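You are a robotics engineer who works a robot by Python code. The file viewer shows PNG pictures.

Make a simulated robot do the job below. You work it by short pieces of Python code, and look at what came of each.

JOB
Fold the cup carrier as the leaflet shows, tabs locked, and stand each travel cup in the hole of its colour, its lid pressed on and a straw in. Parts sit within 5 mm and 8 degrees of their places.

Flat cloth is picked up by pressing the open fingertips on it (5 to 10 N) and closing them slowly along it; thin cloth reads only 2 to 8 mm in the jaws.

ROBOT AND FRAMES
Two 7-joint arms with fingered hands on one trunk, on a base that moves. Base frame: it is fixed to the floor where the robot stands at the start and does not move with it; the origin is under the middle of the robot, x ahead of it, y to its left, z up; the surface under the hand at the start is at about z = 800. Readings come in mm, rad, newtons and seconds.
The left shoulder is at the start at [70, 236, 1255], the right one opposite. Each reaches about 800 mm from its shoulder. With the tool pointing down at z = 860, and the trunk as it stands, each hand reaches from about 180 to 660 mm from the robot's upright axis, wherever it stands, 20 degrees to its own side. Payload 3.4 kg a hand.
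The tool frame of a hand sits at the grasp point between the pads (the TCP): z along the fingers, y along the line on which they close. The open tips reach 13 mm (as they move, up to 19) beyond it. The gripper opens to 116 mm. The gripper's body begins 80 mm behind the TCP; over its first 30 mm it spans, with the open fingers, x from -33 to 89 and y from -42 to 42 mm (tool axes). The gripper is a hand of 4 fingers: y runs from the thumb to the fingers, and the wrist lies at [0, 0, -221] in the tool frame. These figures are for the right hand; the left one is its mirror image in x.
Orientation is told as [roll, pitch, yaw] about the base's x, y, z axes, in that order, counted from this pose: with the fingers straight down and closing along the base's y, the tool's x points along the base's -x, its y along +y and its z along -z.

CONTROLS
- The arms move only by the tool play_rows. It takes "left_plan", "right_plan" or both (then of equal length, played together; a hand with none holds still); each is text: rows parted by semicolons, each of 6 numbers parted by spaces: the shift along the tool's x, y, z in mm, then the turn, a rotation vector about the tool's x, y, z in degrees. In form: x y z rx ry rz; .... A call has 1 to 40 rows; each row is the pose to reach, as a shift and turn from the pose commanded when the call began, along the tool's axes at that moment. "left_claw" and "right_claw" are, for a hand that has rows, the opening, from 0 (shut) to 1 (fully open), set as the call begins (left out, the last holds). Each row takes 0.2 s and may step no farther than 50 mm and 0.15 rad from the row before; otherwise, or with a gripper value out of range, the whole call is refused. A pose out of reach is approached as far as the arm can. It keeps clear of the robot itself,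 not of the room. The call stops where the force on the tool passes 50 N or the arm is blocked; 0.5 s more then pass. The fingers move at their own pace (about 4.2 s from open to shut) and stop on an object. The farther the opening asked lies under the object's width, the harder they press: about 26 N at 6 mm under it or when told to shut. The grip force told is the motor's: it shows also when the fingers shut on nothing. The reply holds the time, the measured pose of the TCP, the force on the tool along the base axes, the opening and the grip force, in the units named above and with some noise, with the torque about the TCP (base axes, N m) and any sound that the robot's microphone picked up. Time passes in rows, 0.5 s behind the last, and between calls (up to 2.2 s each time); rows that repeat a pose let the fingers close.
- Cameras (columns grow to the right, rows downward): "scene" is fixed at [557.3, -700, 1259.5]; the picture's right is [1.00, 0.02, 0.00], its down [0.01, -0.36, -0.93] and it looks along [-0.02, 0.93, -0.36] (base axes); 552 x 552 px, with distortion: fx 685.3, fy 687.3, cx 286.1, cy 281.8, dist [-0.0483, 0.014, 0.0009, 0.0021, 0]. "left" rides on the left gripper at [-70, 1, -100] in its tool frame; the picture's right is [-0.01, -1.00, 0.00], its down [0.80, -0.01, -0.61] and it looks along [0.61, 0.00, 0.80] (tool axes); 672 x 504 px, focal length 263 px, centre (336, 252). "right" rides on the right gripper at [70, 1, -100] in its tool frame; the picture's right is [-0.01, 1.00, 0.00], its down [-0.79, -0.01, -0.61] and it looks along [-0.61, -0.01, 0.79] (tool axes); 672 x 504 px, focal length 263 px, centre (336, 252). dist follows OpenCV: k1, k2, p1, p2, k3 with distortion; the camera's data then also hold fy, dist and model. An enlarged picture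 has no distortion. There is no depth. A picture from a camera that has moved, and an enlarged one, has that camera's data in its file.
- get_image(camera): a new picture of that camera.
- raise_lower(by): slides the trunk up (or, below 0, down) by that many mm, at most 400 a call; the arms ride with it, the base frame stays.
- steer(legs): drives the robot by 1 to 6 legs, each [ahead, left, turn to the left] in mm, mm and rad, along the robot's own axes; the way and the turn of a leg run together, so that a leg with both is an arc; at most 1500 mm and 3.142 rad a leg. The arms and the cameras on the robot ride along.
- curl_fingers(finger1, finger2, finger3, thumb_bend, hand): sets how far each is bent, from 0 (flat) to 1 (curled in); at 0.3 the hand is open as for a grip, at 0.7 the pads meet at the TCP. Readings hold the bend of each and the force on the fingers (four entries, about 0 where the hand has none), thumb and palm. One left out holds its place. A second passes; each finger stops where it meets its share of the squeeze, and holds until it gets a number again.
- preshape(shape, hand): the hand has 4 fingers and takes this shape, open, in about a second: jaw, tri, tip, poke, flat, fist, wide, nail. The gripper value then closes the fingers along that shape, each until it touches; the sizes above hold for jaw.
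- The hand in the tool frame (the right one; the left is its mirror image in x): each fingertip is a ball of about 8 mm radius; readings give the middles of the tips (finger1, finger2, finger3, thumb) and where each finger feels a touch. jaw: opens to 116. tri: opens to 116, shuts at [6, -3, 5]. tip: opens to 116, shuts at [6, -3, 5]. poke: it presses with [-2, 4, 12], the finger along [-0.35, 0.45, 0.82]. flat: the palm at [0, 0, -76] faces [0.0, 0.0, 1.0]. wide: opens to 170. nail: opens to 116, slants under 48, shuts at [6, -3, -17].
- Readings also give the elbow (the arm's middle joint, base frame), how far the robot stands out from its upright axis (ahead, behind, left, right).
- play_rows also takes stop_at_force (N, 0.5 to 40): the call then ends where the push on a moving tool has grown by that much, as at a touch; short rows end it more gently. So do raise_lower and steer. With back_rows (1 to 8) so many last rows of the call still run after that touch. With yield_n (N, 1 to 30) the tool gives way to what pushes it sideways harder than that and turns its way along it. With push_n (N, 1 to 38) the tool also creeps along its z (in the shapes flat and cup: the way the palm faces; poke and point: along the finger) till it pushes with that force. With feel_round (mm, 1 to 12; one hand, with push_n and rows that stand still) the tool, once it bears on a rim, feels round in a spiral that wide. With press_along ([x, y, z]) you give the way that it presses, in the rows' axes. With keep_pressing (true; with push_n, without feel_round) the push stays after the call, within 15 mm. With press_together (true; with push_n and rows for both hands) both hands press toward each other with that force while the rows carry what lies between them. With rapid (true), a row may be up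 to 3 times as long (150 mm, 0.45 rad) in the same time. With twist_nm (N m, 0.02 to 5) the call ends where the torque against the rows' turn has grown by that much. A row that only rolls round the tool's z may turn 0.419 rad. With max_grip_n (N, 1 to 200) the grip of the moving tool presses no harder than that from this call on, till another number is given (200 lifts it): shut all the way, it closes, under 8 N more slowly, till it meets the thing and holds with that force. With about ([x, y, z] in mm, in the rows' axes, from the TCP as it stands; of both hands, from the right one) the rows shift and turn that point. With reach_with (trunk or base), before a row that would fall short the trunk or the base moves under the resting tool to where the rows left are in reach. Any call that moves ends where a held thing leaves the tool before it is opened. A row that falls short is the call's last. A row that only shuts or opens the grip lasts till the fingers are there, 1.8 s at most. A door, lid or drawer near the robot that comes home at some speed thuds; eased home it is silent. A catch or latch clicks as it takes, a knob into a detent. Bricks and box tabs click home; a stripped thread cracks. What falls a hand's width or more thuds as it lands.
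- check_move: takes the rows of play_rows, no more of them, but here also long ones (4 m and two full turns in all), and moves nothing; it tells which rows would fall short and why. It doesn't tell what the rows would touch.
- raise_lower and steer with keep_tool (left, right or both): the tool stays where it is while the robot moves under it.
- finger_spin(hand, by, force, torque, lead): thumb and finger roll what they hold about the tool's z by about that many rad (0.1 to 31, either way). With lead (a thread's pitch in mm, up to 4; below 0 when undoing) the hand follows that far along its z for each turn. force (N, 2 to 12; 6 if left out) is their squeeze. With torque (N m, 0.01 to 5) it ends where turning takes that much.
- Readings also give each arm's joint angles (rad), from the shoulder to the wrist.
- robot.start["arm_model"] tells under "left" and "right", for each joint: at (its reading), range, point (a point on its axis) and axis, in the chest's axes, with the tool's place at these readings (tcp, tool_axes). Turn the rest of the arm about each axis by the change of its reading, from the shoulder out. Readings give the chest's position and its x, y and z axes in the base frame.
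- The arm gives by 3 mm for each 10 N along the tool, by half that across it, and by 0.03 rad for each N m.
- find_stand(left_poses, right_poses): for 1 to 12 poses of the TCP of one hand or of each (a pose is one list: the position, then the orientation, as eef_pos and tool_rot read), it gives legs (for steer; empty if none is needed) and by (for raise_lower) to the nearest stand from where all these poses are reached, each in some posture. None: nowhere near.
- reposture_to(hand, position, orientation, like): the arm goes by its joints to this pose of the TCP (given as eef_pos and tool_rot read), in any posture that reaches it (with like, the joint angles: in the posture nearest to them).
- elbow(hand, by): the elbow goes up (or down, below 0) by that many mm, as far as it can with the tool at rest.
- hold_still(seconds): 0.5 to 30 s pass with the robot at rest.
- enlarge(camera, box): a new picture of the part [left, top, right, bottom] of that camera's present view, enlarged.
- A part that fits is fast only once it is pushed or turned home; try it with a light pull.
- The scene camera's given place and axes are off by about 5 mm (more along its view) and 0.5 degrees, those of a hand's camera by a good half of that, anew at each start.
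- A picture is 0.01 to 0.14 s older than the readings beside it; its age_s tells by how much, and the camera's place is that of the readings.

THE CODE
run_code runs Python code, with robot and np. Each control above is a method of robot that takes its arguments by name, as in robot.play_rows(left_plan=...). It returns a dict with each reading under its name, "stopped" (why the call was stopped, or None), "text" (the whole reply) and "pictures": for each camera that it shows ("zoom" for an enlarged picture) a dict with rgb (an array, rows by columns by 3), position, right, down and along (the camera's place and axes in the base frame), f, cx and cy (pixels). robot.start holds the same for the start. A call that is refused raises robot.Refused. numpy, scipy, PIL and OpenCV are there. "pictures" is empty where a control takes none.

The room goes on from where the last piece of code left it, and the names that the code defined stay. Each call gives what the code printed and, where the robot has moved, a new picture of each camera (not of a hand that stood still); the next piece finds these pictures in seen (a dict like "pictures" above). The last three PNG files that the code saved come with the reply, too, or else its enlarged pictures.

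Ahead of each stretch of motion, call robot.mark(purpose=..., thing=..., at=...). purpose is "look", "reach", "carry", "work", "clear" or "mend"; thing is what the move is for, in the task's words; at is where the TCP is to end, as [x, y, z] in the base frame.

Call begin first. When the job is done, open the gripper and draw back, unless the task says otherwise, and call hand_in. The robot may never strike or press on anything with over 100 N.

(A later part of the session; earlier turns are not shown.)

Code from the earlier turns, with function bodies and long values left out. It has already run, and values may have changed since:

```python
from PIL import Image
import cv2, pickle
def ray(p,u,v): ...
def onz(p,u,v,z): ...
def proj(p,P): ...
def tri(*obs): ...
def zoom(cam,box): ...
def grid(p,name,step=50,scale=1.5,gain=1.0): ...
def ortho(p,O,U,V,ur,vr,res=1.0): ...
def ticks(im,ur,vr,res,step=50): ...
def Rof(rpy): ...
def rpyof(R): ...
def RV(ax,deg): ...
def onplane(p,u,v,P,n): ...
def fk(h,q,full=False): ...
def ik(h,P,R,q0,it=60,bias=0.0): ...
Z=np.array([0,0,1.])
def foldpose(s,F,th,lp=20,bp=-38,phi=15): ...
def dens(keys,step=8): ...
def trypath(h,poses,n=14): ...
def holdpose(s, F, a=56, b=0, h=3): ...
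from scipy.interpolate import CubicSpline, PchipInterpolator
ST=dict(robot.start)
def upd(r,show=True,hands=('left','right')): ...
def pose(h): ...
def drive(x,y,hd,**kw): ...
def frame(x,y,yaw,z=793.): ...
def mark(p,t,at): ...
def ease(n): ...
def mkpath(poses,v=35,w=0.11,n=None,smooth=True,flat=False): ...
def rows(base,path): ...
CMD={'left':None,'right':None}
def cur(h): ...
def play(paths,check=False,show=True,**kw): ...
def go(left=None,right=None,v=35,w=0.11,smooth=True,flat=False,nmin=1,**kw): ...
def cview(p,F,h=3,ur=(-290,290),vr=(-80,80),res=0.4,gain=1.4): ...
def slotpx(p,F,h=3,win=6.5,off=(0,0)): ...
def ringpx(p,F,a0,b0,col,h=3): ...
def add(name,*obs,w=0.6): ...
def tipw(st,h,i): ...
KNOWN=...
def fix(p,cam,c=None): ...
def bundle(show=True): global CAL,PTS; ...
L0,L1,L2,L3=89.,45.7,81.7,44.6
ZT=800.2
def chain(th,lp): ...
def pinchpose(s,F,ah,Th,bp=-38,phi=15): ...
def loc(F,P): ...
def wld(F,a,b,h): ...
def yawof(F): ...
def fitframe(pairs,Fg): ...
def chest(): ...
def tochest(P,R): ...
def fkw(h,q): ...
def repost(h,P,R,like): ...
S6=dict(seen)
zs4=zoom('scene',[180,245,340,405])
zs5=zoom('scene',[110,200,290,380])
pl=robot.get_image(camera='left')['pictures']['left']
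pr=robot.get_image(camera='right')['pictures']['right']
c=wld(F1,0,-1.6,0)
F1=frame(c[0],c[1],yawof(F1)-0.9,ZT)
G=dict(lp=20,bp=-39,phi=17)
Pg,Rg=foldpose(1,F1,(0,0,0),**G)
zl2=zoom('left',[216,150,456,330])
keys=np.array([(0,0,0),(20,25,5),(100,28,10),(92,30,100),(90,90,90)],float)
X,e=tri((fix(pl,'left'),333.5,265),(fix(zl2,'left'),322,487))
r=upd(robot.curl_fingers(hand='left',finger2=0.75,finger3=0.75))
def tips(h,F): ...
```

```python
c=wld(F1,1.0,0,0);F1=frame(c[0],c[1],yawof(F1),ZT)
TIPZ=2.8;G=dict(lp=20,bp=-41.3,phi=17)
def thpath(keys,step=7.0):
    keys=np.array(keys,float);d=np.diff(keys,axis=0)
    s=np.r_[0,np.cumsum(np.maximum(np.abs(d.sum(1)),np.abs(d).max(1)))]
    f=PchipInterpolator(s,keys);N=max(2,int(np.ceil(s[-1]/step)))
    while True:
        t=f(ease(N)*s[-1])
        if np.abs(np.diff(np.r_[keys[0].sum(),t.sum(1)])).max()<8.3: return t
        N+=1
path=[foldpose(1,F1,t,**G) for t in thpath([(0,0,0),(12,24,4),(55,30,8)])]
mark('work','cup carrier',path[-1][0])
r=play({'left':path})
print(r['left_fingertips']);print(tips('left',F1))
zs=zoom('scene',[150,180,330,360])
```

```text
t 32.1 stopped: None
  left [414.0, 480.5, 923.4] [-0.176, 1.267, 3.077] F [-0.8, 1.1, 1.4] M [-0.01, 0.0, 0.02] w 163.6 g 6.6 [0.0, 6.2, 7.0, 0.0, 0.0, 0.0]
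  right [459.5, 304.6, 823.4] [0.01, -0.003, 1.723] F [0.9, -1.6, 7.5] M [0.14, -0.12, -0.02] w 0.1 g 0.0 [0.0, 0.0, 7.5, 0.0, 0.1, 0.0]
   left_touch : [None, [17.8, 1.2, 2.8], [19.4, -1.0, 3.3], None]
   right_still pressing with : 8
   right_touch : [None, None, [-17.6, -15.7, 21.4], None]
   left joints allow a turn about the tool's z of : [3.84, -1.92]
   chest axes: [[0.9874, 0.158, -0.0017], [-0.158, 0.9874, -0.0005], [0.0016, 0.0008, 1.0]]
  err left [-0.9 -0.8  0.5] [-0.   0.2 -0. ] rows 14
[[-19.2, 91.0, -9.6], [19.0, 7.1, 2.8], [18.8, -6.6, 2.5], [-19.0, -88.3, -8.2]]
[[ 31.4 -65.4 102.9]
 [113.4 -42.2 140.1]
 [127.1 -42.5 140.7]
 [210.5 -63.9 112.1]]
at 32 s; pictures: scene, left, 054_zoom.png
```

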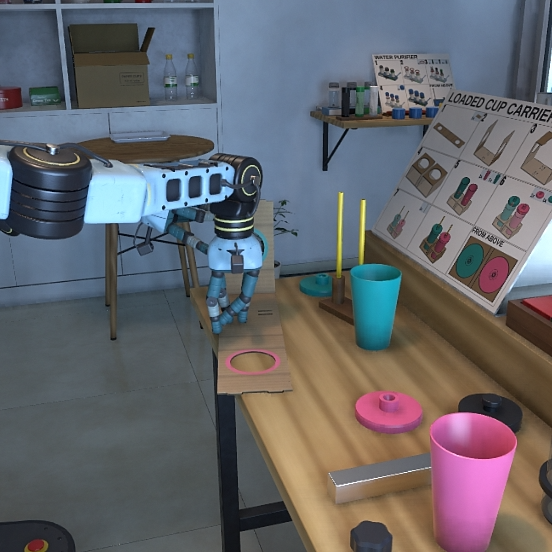

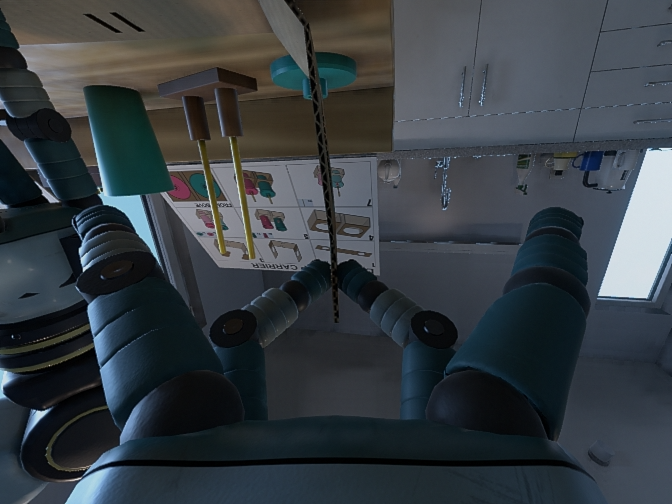

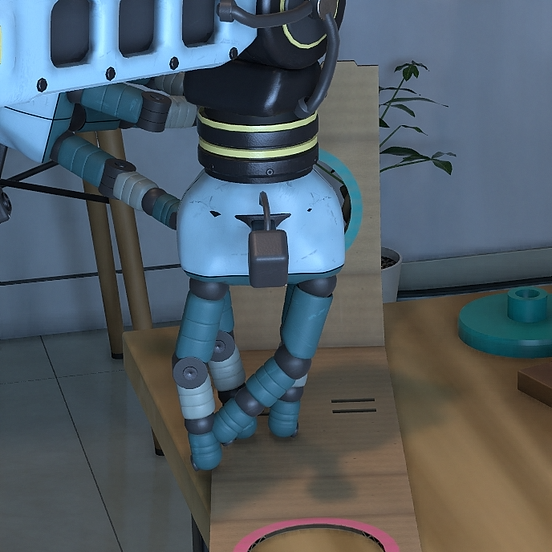

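```python
S7=dict(seen)
def sview(p,F,b=-50,ar=(-40,200),hr=(-10,180),res=0.3,gain=2.0,th=None,s=1):
    im=ticks(np.clip(ortho(p,wld(F,0,b,0),-F[1],-Z,(-ar[1],-ar[0]),(-hr[1],-hr[0]),res)*gain,0,255).astype(np.uint8),(-ar[1],-ar[0]),(-hr[1],-hr[0]),res,20)
    if th is not None:
        for q in chain(th,L3)[:4]: cv2.circle(im,(int((ar[1]-s*q[0])/res),int((hr[1]-q[1])/res)),4,(255,0,0),1)
    return im
Image.fromarray(sview(fix(S7['left'],'left'),F1,th=(55,30,8))).save('a.png')
def handpts(h,P,R,tp):
    m=1 if h=='right' else -1;pts=[]
    for t,sy in zip(tp,(1,1,-1,-1)):
        t=np.array(t,float);b=np.array([t[0],sy*26,-80.]);d=t-b;L=np.linalg.norm(d)
        n=np.array([0,d[2],-d[1]])/L*sy;k=b+d/2+n*np.sqrt(max(48.5**2-L*L/4,0))
        for u in np.linspace(0,1,7): pts+=[np.r_[b+(k-b)*u,10.5],np.r_[k+(t-k)*u,9.5-1.5*u]]
    for x in (-18,0,18):
        for y in (-27,-9,9,27):
            for z in (-90,-108): pts.append([x,y,z,16])
    for z in (-135,-150,-165,-190): pts.append([0,0,z,35])
    pts+= [[0,0,-221,45],[m*70,0,-100,20],[m*50,0,-115,12]]
    pts=np.array(pts,float);return P+pts[:,:3]@R.T,pts[:,3]
def gap(a,b):
    return (np.linalg.norm(a[0][:,None]-b[0][None],axis=2)-a[1][:,None]-b[1][None]).min()
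keys=[(55,30,8),(100,26,14),(92,30,105),(90,90,93)]
T=dens(np.array(keys,float),8)
Lh=[handpts('left',*foldpose(1,F1,t,**G),ST['left_fingertips']) for t in T]
print(T.sum(1));print('table',np.array([(l[0][:,2]-l[1])[[loc(F1,p)[1]-r_>-72-0.2*loc(F1,p)[0]-15 for p,r_ in zip(*l)]].min()-ZT for l in Lh]))
Pr,Rr=pose('right');cp=tipw(ST,'right',2)-Z*8;print(loc(F1,Pr),loc(F1,cp))
def lean(P,R,c,M): return c+M@(P-c),M@R
for al,be,sh in [(0,0,0),(0,15,0),(12,15,0),(15,20,0),(0,0,32)]:
    M=RV(F1[1],be)@RV(F1[2],al)
    P_,R_=lean(Pr,Rr,cp,M);P_=P_+F1[2]*sh
    q,e=ik('right',*tochest(P_,R_),ST['right_joint angles'])
    print(al,be,sh,loc(F1,P_-R_[:,2]*221),np.round(q,2).tolist(),round(e,4),'\n',np.array([gap(l,handpts('right',P_,R_,ST['right_fingertips'])) for l in Lh]))
```

```text
[ 93.  100.8 108.7 116.5 124.3 132.2 140.  147.2 154.5 161.8 169.  176.2 183.5 190.8 198.  205.2 212.5 219.8 227.  232.8 238.5 244.2 250.  255.8 261.5 267.2
 273. ]
table [94.4 85.7 75.6 64.4 52.4 39.6 26.3 21.2 17.4 15.  14.  14.5 16.4 19.8 24.5 30.6 37.8 46.2 55.6 51.1 45.2 39.  32.5 25.7 18.9 12.2  5.6]
[-58.2 -23.5  23.2] [-39.2 -13.4   0.8]
0 0 0 [-58.8 -21.3 244.2] [1.29, 0.19, -1.46, 1.0, 1.31, -1.48, -2.32] 0.0002 
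 [ 52.   42.9  34.3  25.4  18.3  13.4  11.8  15.6  19.   22.1  25.7  30.3  29.6  26.9  23.4  20.5  18.8  18.4  18.6   9.1   1.9  -3.  -10.1  -7.7  -7.1 -14.4
 -14.9]
0 15 0 [-58.8  41.9 237.9] [1.33, -0.08, -1.42, 0.42, 1.46, -1.64, -2.64] 0.0402 
 [63.6 51.9 41.2 31.6 24.9 23.1 21.8 30.3 33.1 34.1 36.1 39.  39.8 39.7 39.5 39.2 38.9 39.1 39.6 34.8 27.5 20.7 14.9 13.1  7.9 -2.9 -2.3]
12 15 0 [-109.    39.5  228.9] [1.29, -0.01, -1.33, 0.4, 1.55, -1.56, -2.73] 0.0005 
 [77.6 64.5 52.  41.5 34.2 29.2 25.8 34.1 41.8 42.6 44.7 48.  52.4 57.5 59.9 58.6 57.  55.5 55.  46.5 37.4 27.4 20.1 18.6 16.3  3.5 -2.6]
15 20 0 [-121.1   57.8  219.7] [1.28, 0.03, -1.31, 0.42, 1.6, -1.61, -2.73] 0.0421 
 [81.5 68.2 56.1 46.  39.1 32.7 28.4 35.8 44.6 47.3 49.5 52.9 57.2 61.7 65.7 68.4 67.  65.5 63.3 52.7 42.8 33.9 27.9 25.8 21.2  7.1  1.4]
0 0 32 [-58.8  10.7 244.2] [1.32, 0.04, -1.44, 0.68, 1.33, -1.45, -2.49] 0.0001 
 [63.7 55.9 49.3 42.2 36.4 33.3 32.3 33.2 34.7 36.2 37.9 39.4 40.7 40.7 40.6 40.4 40.4 40.4 40.7 35.7 29.3 23.8 21.6 22.5 22.4 15.7 11.8]
at 32 s; pictures: a.png
```

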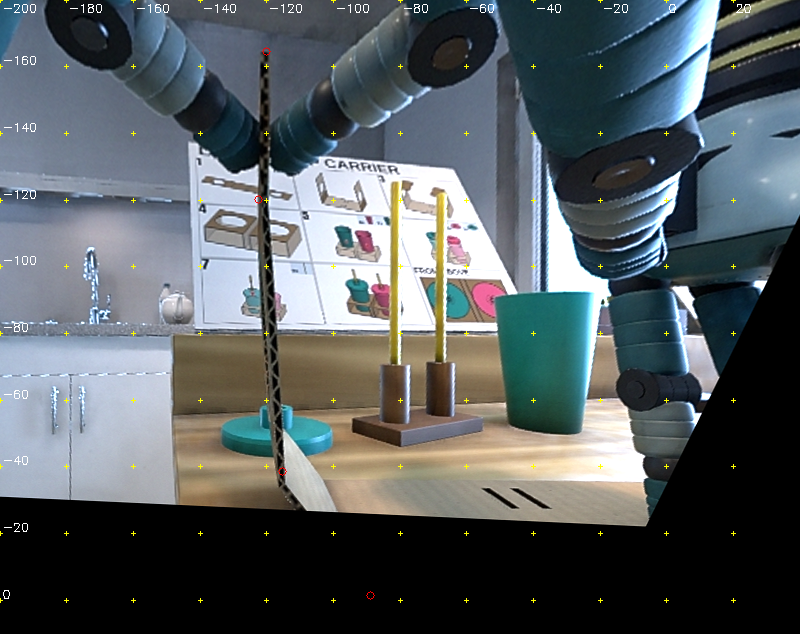

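```python
zl3=zoom('left',[70,0,430,270]);zl4=zoom('left',[276,230,396,320]);ST7=dict(ST)
Pr,Rr=pose('right')
P2,R2=lean(Pr,Rr,cp,RV(F1[1],3));P2=P2+F1[2]*28-F1[1]*3
mark('mend','cup carrier',P2)
CMD['right']=(Pr-Z*2.4,Rr)
r=go(right=[(Pr+Z*7,Rr),((Pr+P2)/2+Z*9,R2),(P2+Z*4,R2)],v=7)
P,R=cur('right')
r=play({'right':[(P,R)]*6},push_n=10,keep_pressing=True)
pl=robot.get_image(camera='left')['pictures']['left']
zs=zoom('scene',[180,245,340,405])
Image.fromarray(np.vstack([cview(fix(p,c),F1,h=2.6,vr=(-90,70)) for p,c in ((zs,'scene'),(r['pictures']['right'],'right'))])).save('a.png')
Image.fromarray(np.hstack([zl3['rgb'],np.clip(zl4['rgb']*2.5,0,255).astype(np.uint8)])).save('b.png')
Image.fromarray(sview(fix(pl,'left'),F1,th=(55,30,8))).save('c.png')
```

```text
t 33.9 stopped: None
  left [414.5, 480.3, 922.9] [-0.17, 1.269, 3.085] F [0.6, -0.7, 0.0] M [-0.04, -0.02, -0.04] w 163.6 g 7.6 [0.0, 7.4, 7.5, 0.0, 0.0, 0.0]
  right [490.2, 304.6, 828.6] [0.074, -0.003, 1.722] F [-0.9, 0.1, 2.2] M [0.05, -0.02, 0.03] w 0.1 g 0.2 [0.0, 0.0, 1.4, 0.0, 0.1, 0.1]
   left_touch : [None, [17.1, 1.9, 3.2], [20.0, -2.5, 1.9], None]
   right_touch : [None, None, [-23.3, -11.1, 21.3], None]
   right joints allow a turn about the tool's z of : [5.585, -0.349]
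   chest axes: [[0.9874, 0.158, -0.0027], [-0.158, 0.9874, -0.0006], [0.0025, 0.001, 1.0]]
  err right [ 1.4 -0.1  0.7] [-0.2  0.6 -0. ] rows 6
t 35.9 stopped: None
  left [415.9, 481.3, 922.1] [-0.173, 1.266, 3.082] F [1.2, -1.6, -4.9] M [-0.03, 0.0, -0.02] w 163.6 g 7.2 [0.0, 7.4, 6.9, 0.0, 0.0, 0.1]
  right [490.3, 304.0, 825.3] [0.069, -0.009, 1.722] F [-0.1, -0.4, 8.6] M [0.19, -0.04, 0.01] w 0.1 g 0.0 [0.0, 0.1, 9.2, 0.0, 0.1, 0.0]
   left_mean force : [0.74, -1.2, -2.89]
   left_touch : [None, [16.9, 2.9, 2.8], [20.4, -1.9, 2.2], None]
   right_mean force : [-0.38, -0.53, 7.43]
   right_still pressing with : 10
   right_touch : [None, None, [-21.0, -10.9, 19.2], None]
   right joints allow a turn about the tool's z of : [5.585, -0.349]
   chest axes: [[0.9874, 0.158, -0.002], [-0.158, 0.9874, -0.0003], [0.0019, 0.0006, 1.0]]
  err right [ 1.5 -0.7 -2.6] [ 0.1  0.4 -0. ] rows 6
Traceback (most recent call last):
  File "code29", line 12, in <module>
    Image.fromarray(np.vstack([cview(fix(p,c),F1,h=2.6,vr=(-90,70)) for p,c in ((zs,'scene'),(r['pictures']['right'],'right'))])).save('a.png')
                                                                                              ~~~~~~~~~~~~~^^^^^^^^^
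KeyError: 'right'
at 36 s; pictures: scene, right, 056_zoom.png, 057_zoom.png, 061_zoom.png
```

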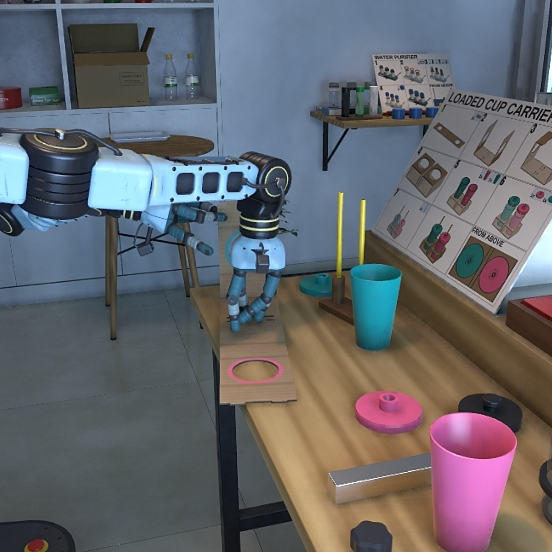

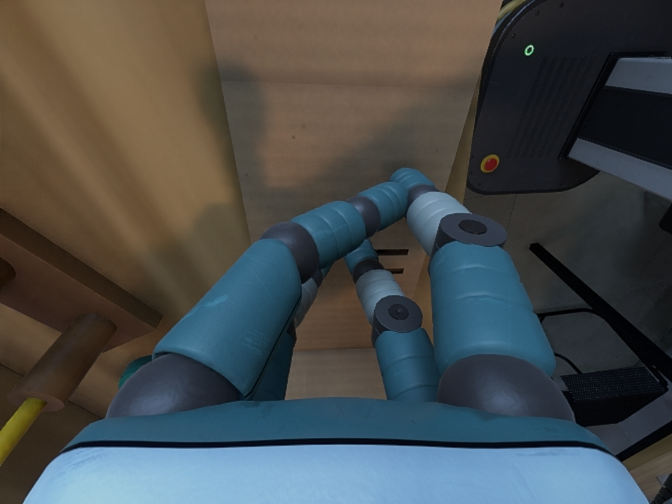

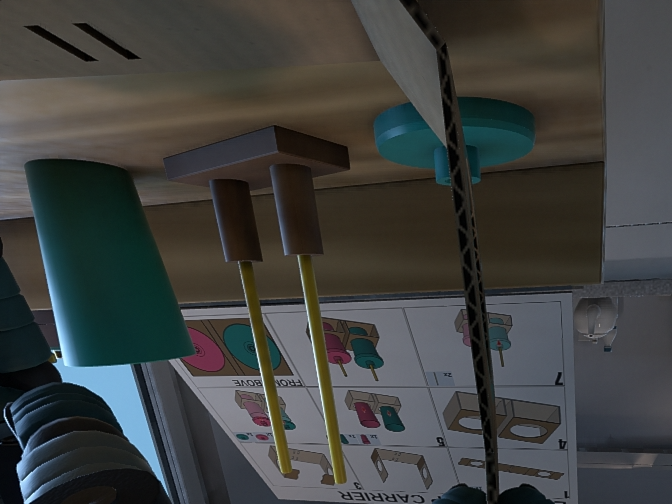

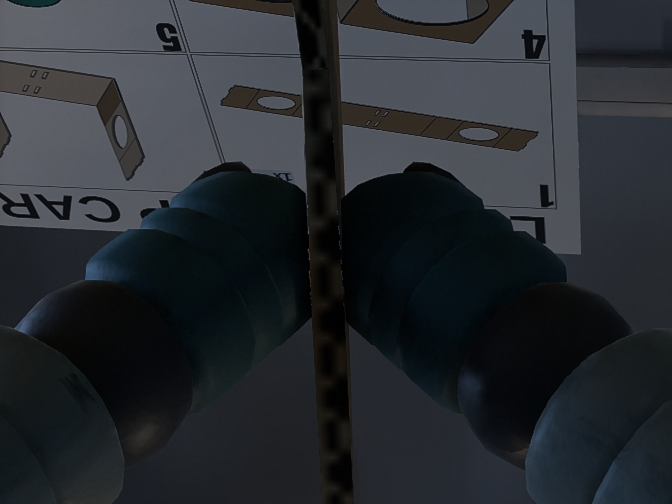

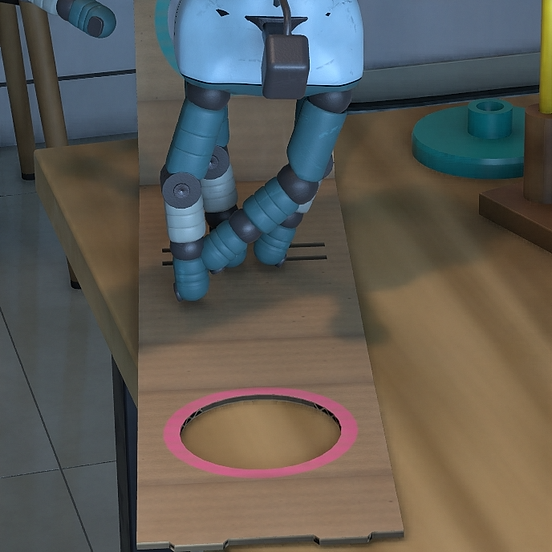

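```python
S8=dict(seen)
# calibrate the left camera with the view taken before the slide
add('straw1',('left',zl3,339,483),w=0.4);add('straw2',('left',zl3,286,472),w=0.4)
add('holder',('left',zl3,275,143),w=0.3)
add('tlid',('left',zl3,459,182),w=0.2)
KNOWN+=[('left',zl4,tipw(ST7,'left',1),(246,255),0.1),('left',zl4,tipw(ST7,'left',2),(404,256),0.1)]
for k in KNOWN[-2:]: print(proj(k[1],k[2])[0],k[3])
bundle(False)
p=fix(zl3,'left')
print('slots',loc(F1,onz(p,60.5,43.5,802.8)),loc(F1,onz(p,107,41,802.8)),'crease1 far',loc(F1,onz(p,379,60,802.8)))
Image.fromarray(np.vstack([cview(fix(p,c),F1,h=2.6,ur=(-310,270),vr=(-90,70)) for p,c in ((zs,'scene'),(S8['right'],'right'))])).save('a.png')
Image.fromarray(np.hstack([sview(fix(S7['left'],'left'),F1,th=(55,30,8)),sview(fix(pl,'left'),F1,th=(55,30,8))])).save('c.png')
```

```text
[241.4 218.7] (246, 255)
[389.9 220.1] (404, 256)
{'scene': array([ 5.39, -5.32,  6.97, -0.06, -0.18,  0.17]), 'right': array([ 0.39,  2.06,  1.77,  0.04, -0.07, -0.01]), 'left': array([-0.45, -1.94,  0.11,  0.59,  0.  ,  0.17])} rms 0.6939276499389277 3.147839117581913
slots [-8.7 25.   2.6] [ 6.  25.1  2.6] crease1 far [86.6 48.5  2.6]
at 36 s; pictures: a.png, c.png
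```

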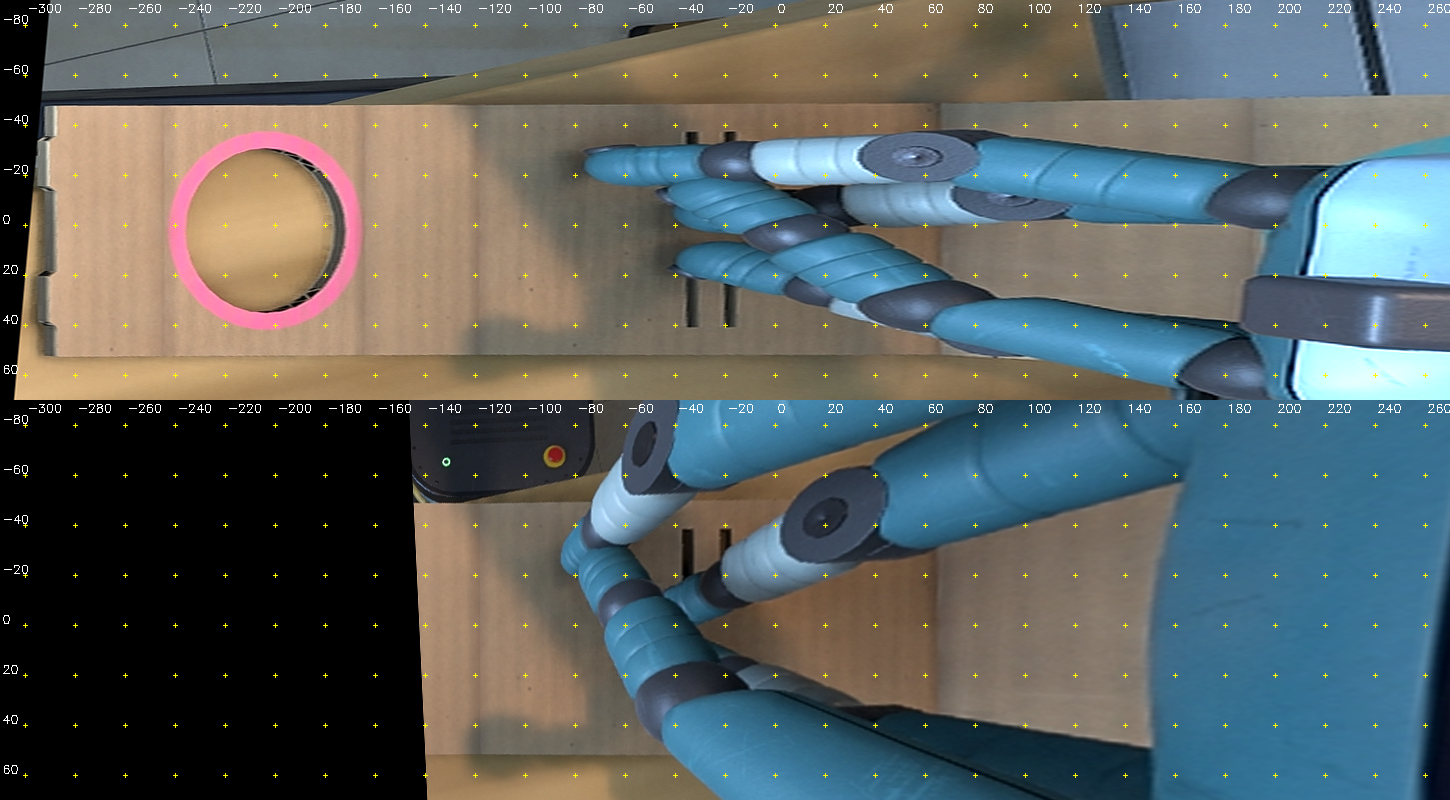

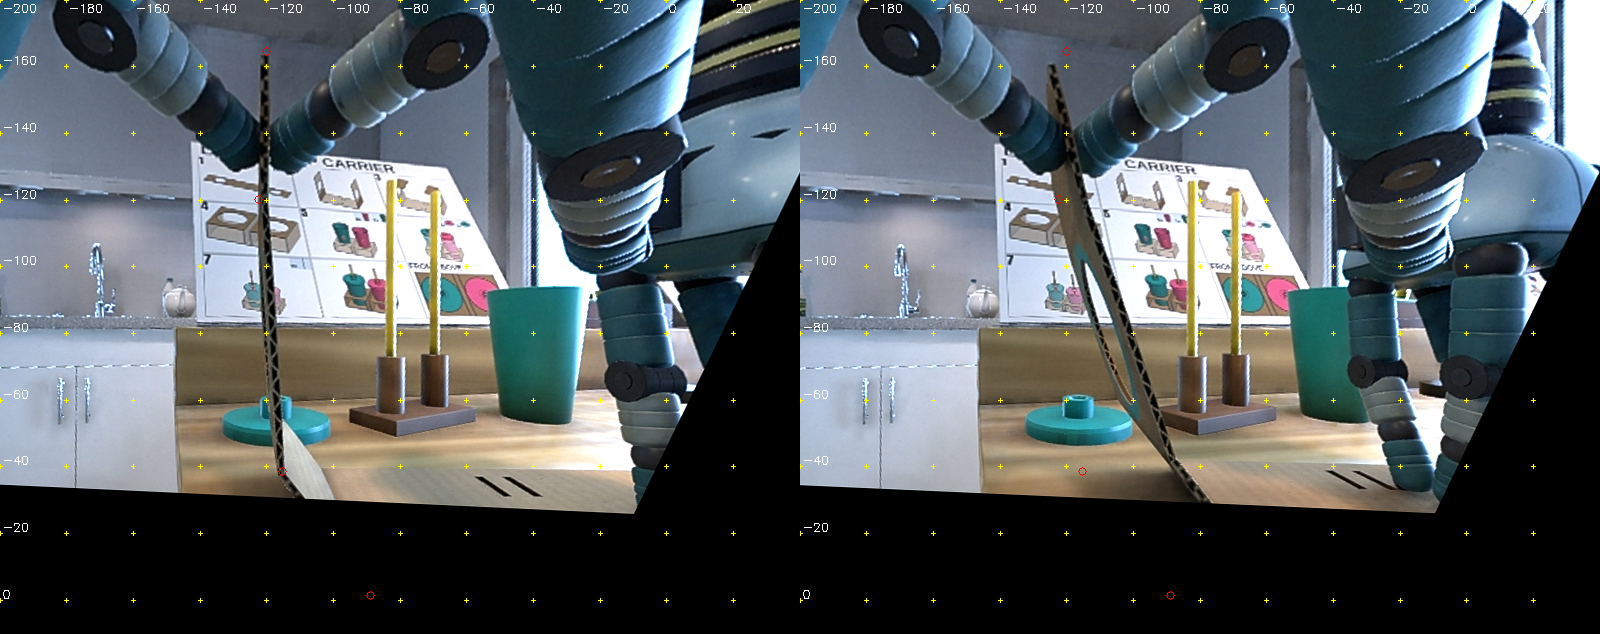

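```python
c=wld(F1,-26.5,1.2,0);F2=frame(c[0],c[1],yawof(F1),ZT)
G=dict(lp=21.5,bp=-42,phi=17)
print(tips('right',F2),tips('left',F2))
def wingpts(s,F,th):
    c=chain(th,L3+3)[:4];pts=[]
    for a,b in zip(c[:-1],c[1:]):
        for u in np.linspace(0,1,9):
            q=a+(b-a)*u
            pts+=[wld(F,s*q[0],bb,q[1]) for bb in np.linspace(-50,50,11)]
    return np.array(pts),np.full(len(pts),1.25)
keys=[(62,24,6),(100,26,14),(92,34,110),(90,90,93)]
T=dens(np.array(keys,float),10)
Lh=[handpts('left',*foldpose(1,F2,t,**G),ST['left_fingertips']) for t in T];Wg=[wingpts(1,F2,t) for t in T]
print(T.sum(1))
Pr,Rr=pose('right');c3=tipw(ST,'right',2)-Z*8
for al in (0,14,20,26):
    P_,R_=lean(Pr,Rr,c3,RV(F2[2],min(al,4)));c1=P_+R_@np.array(ST['right_fingertips'][0])-Z*8
    P_,R_=lean(P_,R_,c1,RV(F2[2],max(al-4,0)))
    q,e=ik('right',*tochest(P_,R_),ST['right_joint angles']);H=handpts('right',P_,R_,ST['right_fingertips'])
    print(al,loc(F2,c1),np.round(q,2).tolist(),round(e,4),'\n',np.array([gap(l,H) for l in Lh]),'\n',np.array([gap(l,H) for l in Wg]))
```

```text
[[-56.5 -24.4  14.5]
 [-17.2  -6.7  13.3]
 [-17.2  11.7  13. ]
 [-55.7 -15.   28.9]] [[ 58.4 -64.4 101.7]
 [139.6 -41.1 138.7]
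 [154.3 -41.8 139.4]
 [237.5 -63.3 110.8]]
[ 92.  101.6 111.2 120.8 130.4 140.  149.6 159.2 168.8 178.4 188.  197.6 207.2 216.8 226.4 236.  242.2 248.3 254.5 260.7 266.8 273. ]
0 [-56.5 -24.4   6.5] [1.33, -0.04, -1.42, 0.5, 1.36, -1.49, -2.6] 0.0002 
 [43.3 38.  30.8 25.7 24.4 16.4 16.1 16.5 17.8 19.1 18.8 19.3 20.5 21.8 23.9 26.4 21.2 15.7 11.2  9.5 14.1 18.7] 
 [ 97.6  89.9  65.2  41.2  18.3   0.6  -6.3 -10.3  -7.8 -12.   -7.9  -2.2   1.3   5.6  11.1  17.9  12.7   9.7   9.4  10.3  12.7  13.5]
14 [-57.1 -24.4   3.8] [1.26, 0.19, -1.31, 0.77, 1.46, -1.4, -2.62] 0.0001 
 [62.7 49.4 38.3 30.5 29.3 33.7 37.8 37.8 38.4 39.7 41.5 42.4 42.1 42.  42.6 40.9 29.4 25.3 20.  20.4 17.6 13.8] 
 [101.3 101.3 101.3  76.7  52.1  28.4  23.7  18.6  15.2  14.7  17.4  18.2  19.9  22.9  27.1  32.5  25.5  20.5  16.5  14.5  16.6  19.5]
20 [-57.1 -24.4   3.8] [1.22, 0.25, -1.26, 0.82, 1.51, -1.37, -2.66] 0.0002 
 [68.5 54.  41.7 34.  32.8 35.9 42.7 42.4 42.9 44.3 46.6 49.2 50.6 49.7 48.7 47.4 33.5 26.2 24.3 24.3 17.6 12.3] 
 [103.8 103.8 103.8  89.8  65.2  40.8  34.6  29.8  26.9  26.6  26.5  26.   26.9  29.1  32.6  37.7  30.4  24.   18.8  15.8  18.7  21.2]
26 [-57.1 -24.4   3.8] [1.18, 0.31, -1.2, 0.86, 1.57, -1.33, -2.72] 0.001 
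 [73.4 58.2 45.9 38.2 36.7 37.9 45.  46.  46.8 48.8 51.5 54.3 56.9 55.7 54.1 52.5 40.8 29.8 24.2 27.8 19.  11.8] 
 [106.7 106.7 106.7 101.   76.3  51.9  46.   41.5  38.8  36.9  34.4  33.1  33.1  34.4  37.9  42.8  34.   26.2  19.8  18.   21.1  23.2]
at 36 s; pictures: none, as the robot has not moved
```

```python
c=wld(F1,-28,1.2,0);F2=frame(c[0],c[1],yawof(F1),ZT)
tg=foldpose(1,F2,(62,27,5),**G)
mark('mend','cup carrier',tg[0])
r=go(left=[tg],v=8)
print(tips('right',F2),tips('left',F2))
Pr,Rr=pose('right');c3=tipw(ST,'right',2)-Z*8
path=[]
for al in 15*ease(8):
    P_,R_=lean(Pr,Rr,c3,RV(F2[2],min(al,2.5)));c1=P_+R_@np.array(ST['right_fingertips'][0])-Z*8
    path.append(lean(P_,R_,c1,RV(F2[2],max(al-2.5,0))))
mark('mend','cup carrier',path[-1][0])
r=play({'right':path},push_n=10,keep_pressing=True,press_along=list(Rr.T@(-Z)))
print(tips('right',F2))
pl=robot.get_image(camera='left')['pictures']['left'];pr=robot.get_image(camera='right')['pictures']['right']
zs=zoom('scene',[180,255,340,415])
Image.fromarray(np.vstack([cview(fix(p,c),F2,h=2.6,ur=(-290,200),vr=(-90,70)) for p,c in ((zs,'scene'),(pr,'right'),(pl,'left'))])).save('a.png')
Image.fromarray(sview(fix(pl,'left'),F2,th=(62,27,5))).save('c.png')
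```

```text
t 38.2 stopped: None
  left [419.3, 442.6, 928.8] [-0.227, 1.267, 3.03] F [-0.4, 0.6, -0.2] M [-0.01, 0.01, 0.01] w 163.6 g 6.2 [0.0, 5.7, 6.1, 0.1, 0.1, 0.0]
  right [490.0, 303.0, 824.7] [0.069, -0.009, 1.724] F [-3.0, -1.4, 10.1] M [0.17, 0.02, 0.03] w 0.1 g 0.0 [0.0, 0.1, 9.8, 0.0, 0.0, 0.0]
   left_touch : [None, [18.9, 2.0, 3.1], [19.5, -1.0, 3.8], None]
   right_still pressing with : 10
   right_touch : [None, None, [-17.5, -13.4, 21.1], None]
   left joints allow a turn about the tool's z of : [3.84, -1.745]
   chest axes: [[0.9874, 0.158, -0.001], [-0.158, 0.9874, -0.0004], [0.0009, 0.0005, 1.0]]
  err left [-0.1 -0.4  1.2] [-0.1 -0.   0.1] rows 5
[[-56.  -24.8  13.9]
 [-16.7  -7.1  12.7]
 [-15.7  12.3  11.3]
 [-55.5 -15.8  28.9]] [[ 21.4 -65.1 107. ]
 [102.4 -41.7 145.9]
 [116.6 -42.5 146.3]
 [200.3 -63.8 118.8]]
t 40.5 stopped: None
  left [419.2, 442.5, 928.8] [-0.227, 1.267, 3.032] F [1.1, 0.5, 0.1] M [-0.01, 0.03, 0.07] w 163.6 g 6.0 [0.0, 5.8, 6.2, 0.0, 0.1, 0.1]
  right [487.6, 297.0, 826.8] [0.074, -0.258, 1.722] F [-3.3, -1.4, 11.4] M [-0.31, 0.44, -0.02] w 0.1 g 0.1 [18.3, 0.0, 0.0, 0.1, 0.1, 0.1]
   left_touch : [None, [17.1, 2.2, 2.5], [19.1, -1.1, 3.3], None]
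   right_still pressing with : 10
   right_touch : [[21.7, 31.6, 12.9], None, None, None]
   right joints allow a turn about the tool's z of : [5.585, -0.349]
   chest axes: [[0.9874, 0.1579, -0.0008], [-0.1579, 0.9874, -0.0004], [0.0008, 0.0005, 1.0]]
  err right [-3.  -0.4 -1. ] [-0.9  0.9  0.1] rows 8
[[-58.  -26.8  12. ]
 [-20.1 -10.3  19.9]
 [-18.4  10.2  18.7]
 [-61.  -18.2  25. ]]
at 40 s; pictures: scene, right, left, a.png, c.png
```

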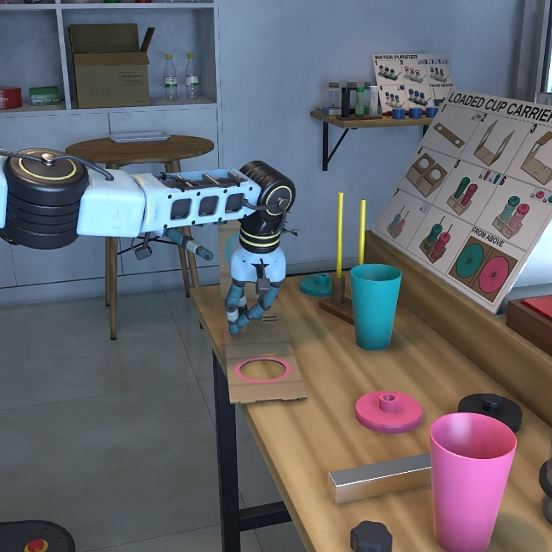

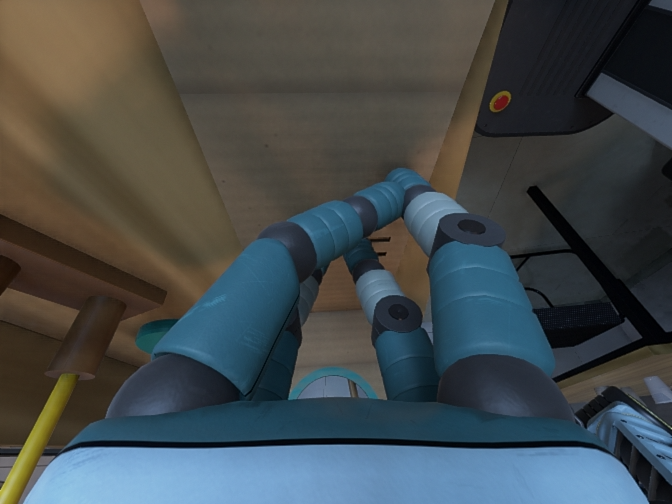

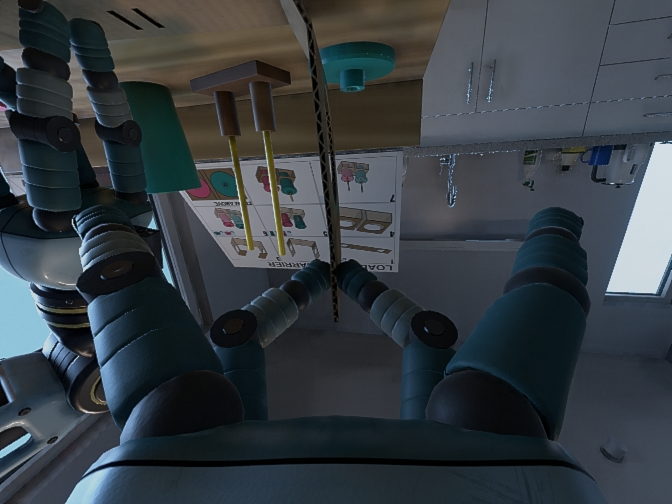

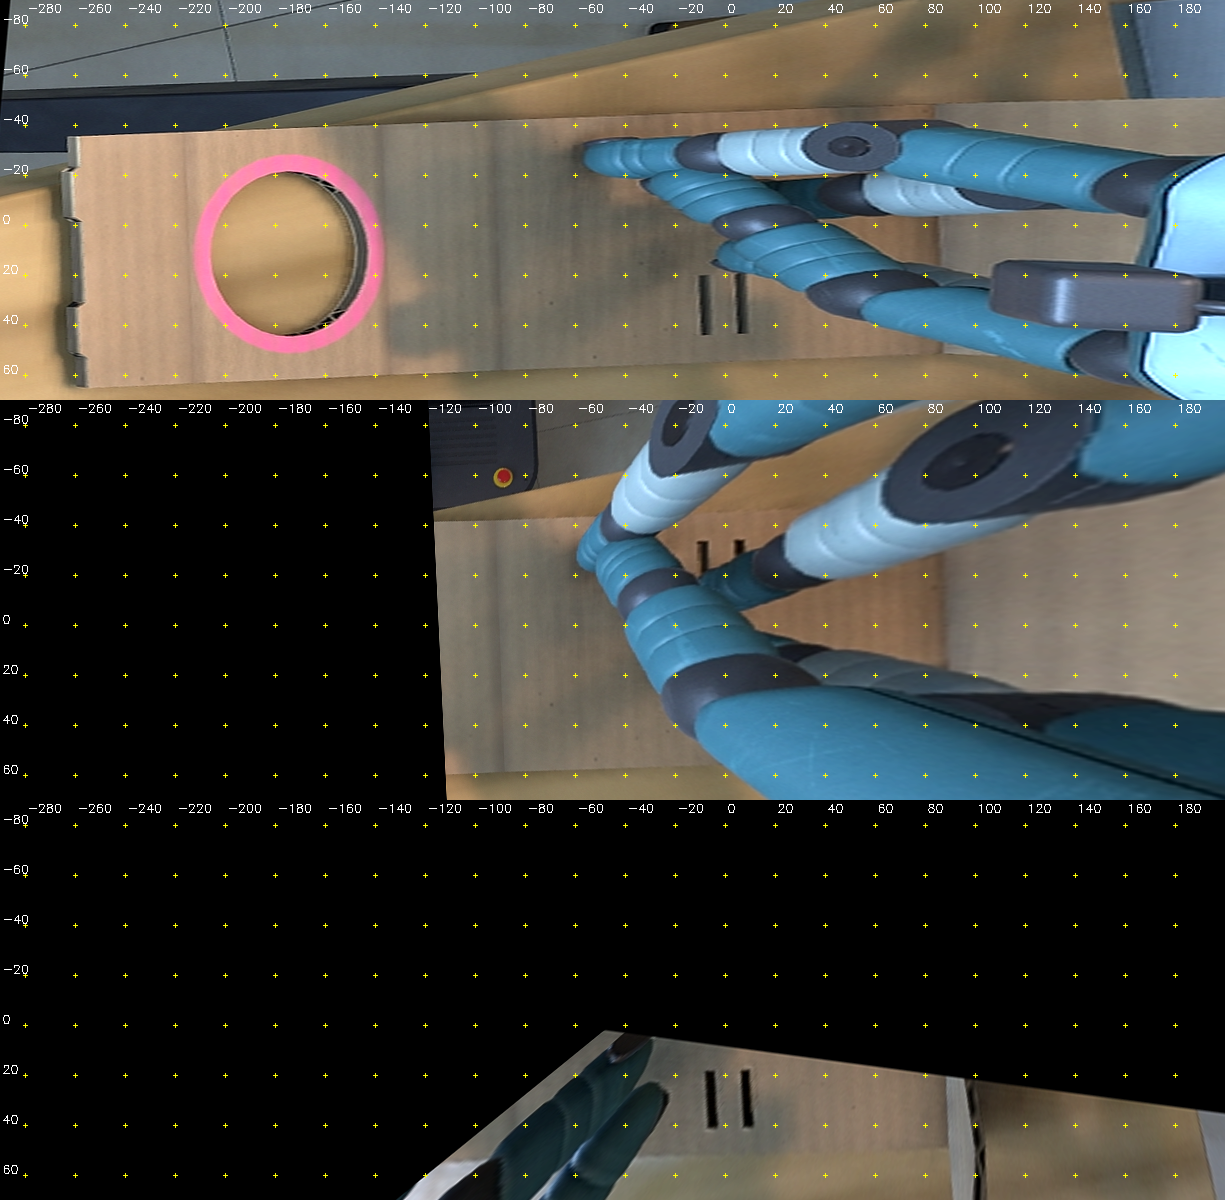

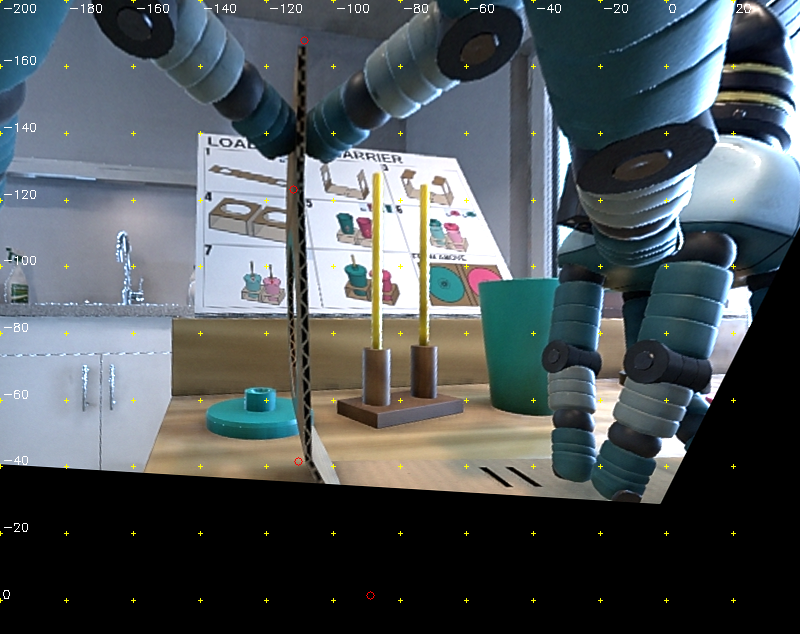

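```python
def shiftF(F,a,b,dy):
    c=wld(F,a,b,0);return frame(c[0],c[1],yawof(F)+dy,ZT)
F3=shiftF(F2,0,4.5,2.2)
path=[foldpose(1,F3,t,**G) for t in thpath([(62,27,5),(95,28,14),(93,31,70)])]
mark('work','cup carrier',path[-1][0])
r=play({'left':path})
print(tips('left',F3))
def look(F,th,s=1,cam='left',ar=(-60,180)):
    global pl,pr,zs
    pl=robot.get_image(camera='left')['pictures']['left'];pr=robot.get_image(camera='right')['pictures']['right']
    zs=zoom('scene',[180,255,340,415])
    Image.fromarray(np.vstack([cview(fix(p,c),F,h=2.6,ur=(-290,200),vr=(-90,70)) for p,c in ((zs,'scene'),(pr,'right') if cam=='left' else (pl,'left'))])).save('a.png')
    Image.fromarray(sview(fix(pl if cam=='left' else pr,cam),F,th=th,s=s,ar=ar)).save('c.png')
look(F3,(93,31,70))
```

```text
t 44.2 stopped: None
  left [430.3, 365.5, 914.3] [-1.644, -0.229, 2.02] F [0.2, -0.2, 0.0] M [-0.1, -0.02, -0.01] w 163.6 g 9.8 [0.1, 9.8, 10.1, 0.1, 0.1, 0.1]
  right [488.6, 297.9, 827.3] [0.074, -0.258, 1.722] F [-3.9, 0.0, 11.1] M [-0.21, 0.39, -0.05] w 0.1 g 0.1 [16.4, 0.0, 0.0, 0.0, 0.0, 0.1]
   left_touch : [None, [16.2, 2.5, 2.4], [21.5, -4.4, 3.1], None]
   right_still pressing with : 10
   right_touch : [[22.3, 28.9, 14.4], None, None, None]
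   left joints allow a turn about the tool's z of : [2.094, -4.887]
   chest axes: [[0.9874, 0.158, -0.0009], [-0.158, 0.9874, 0.0002], [0.0009, 0.0, 1.0]]
  err left [-0.2 -1.6  0.5] [-0.2 -0.1  0.1] rows 16
[[ 72.1 -65.3  29.4]
 [ 19.8 -41.9 102.5]
 [ 17.  -42.6 117.5]
 [ 29.6 -64.2 203.6]]
at 44 s; pictures: scene, left, a.png, c.png
```

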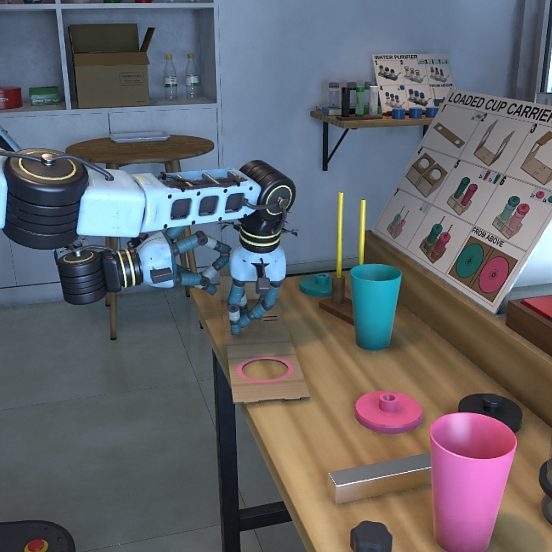

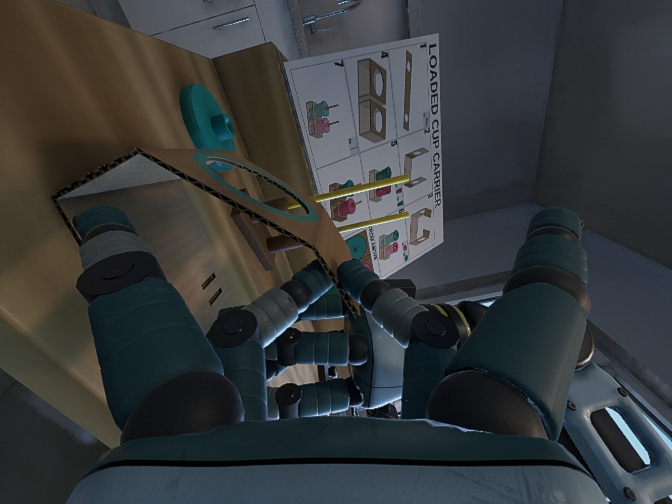

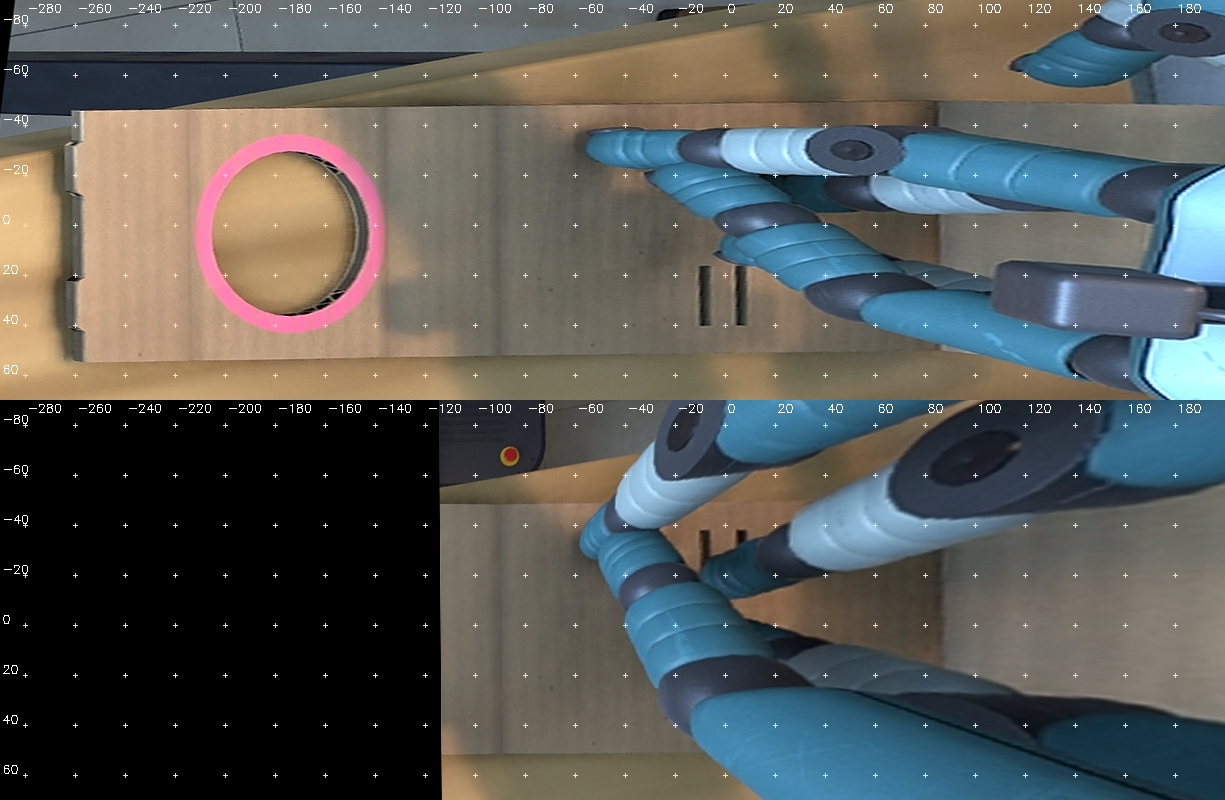

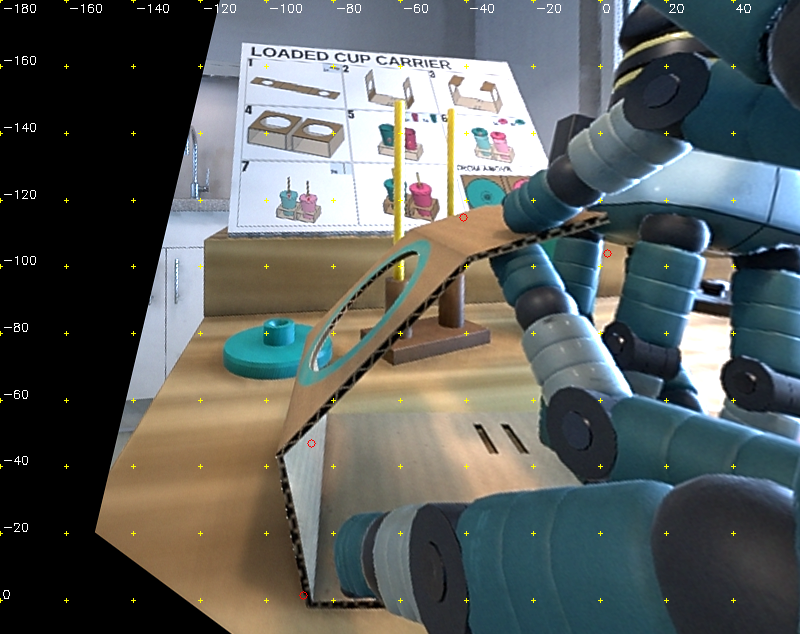

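```python
def fpose(s,F,k,lp,bp,phi):
    c=chain(k[:3],lp);return pinchpose(s,F,c[3],c[4]+k[3],bp,phi)
print(chain((79,55,28),21.5)[3])
T=thpath([(80,52,30,32),(77,57,70,30),(76,58,106,27)])
path=[fpose(1,F3,t,**G) for t in T]
H=handpts('right',*pose('right'),ST['right_fingertips'])
print(np.array([gap(handpts('left',*p,ST['left_fingertips']),H) for p in path]),path[0][0]-cur('left')[0])
mark('work','cup carrier',path[-1][0])
r=play({'left':path})
print(tips('left',F3))
look(F3,(76,58,106))
```

```text
[ 20.5 111.5]
[42.6 40.7 38.3 36.4 35.2 34.3 29.2 22.6 19.  18.3 18.2 17.7] [-0.2  1.1  3.7]
t 47.2 stopped: None
  left [430.9, 362.7, 903.4] [-2.951, -1.273, 3.1] F [1.2, -0.8, 0.7] M [-0.05, -0.01, 0.0] w 163.6 g 7.7 [0.0, 7.3, 8.0, 0.0, 0.0, 0.1]
  right [488.9, 298.0, 827.4] [0.074, -0.258, 1.722] F [-3.1, -0.2, 9.4] M [-0.19, 0.33, -0.08] w 0.1 g 0.1 [14.5, 0.1, 0.0, 0.0, 0.1, 0.0]
   left_touch : [None, [16.1, 2.2, 2.6], [20.1, -3.5, 3.5], None]
   right_still pressing with : 10
   right_touch : [[22.6, 28.8, 15.0], None, None, None]
   left joints allow a turn about the tool's z of : [0.873, -5.76]
   chest axes: [[0.9874, 0.1579, -0.0015], [-0.1579, 0.9874, 0.0], [0.0015, 0.0003, 1.0]]
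  err left [-0.1 -1.   0.1] [-0.2  0.2 -0.1] rows 12
[[124.2 -65.  113.7]
 [ 38.3 -43.2  86.4]
 [ 23.8 -42.5  86.6]
 [-54.8 -63.9 123.9]]
at 47 s; pictures: scene, left, a.png, c.png
```

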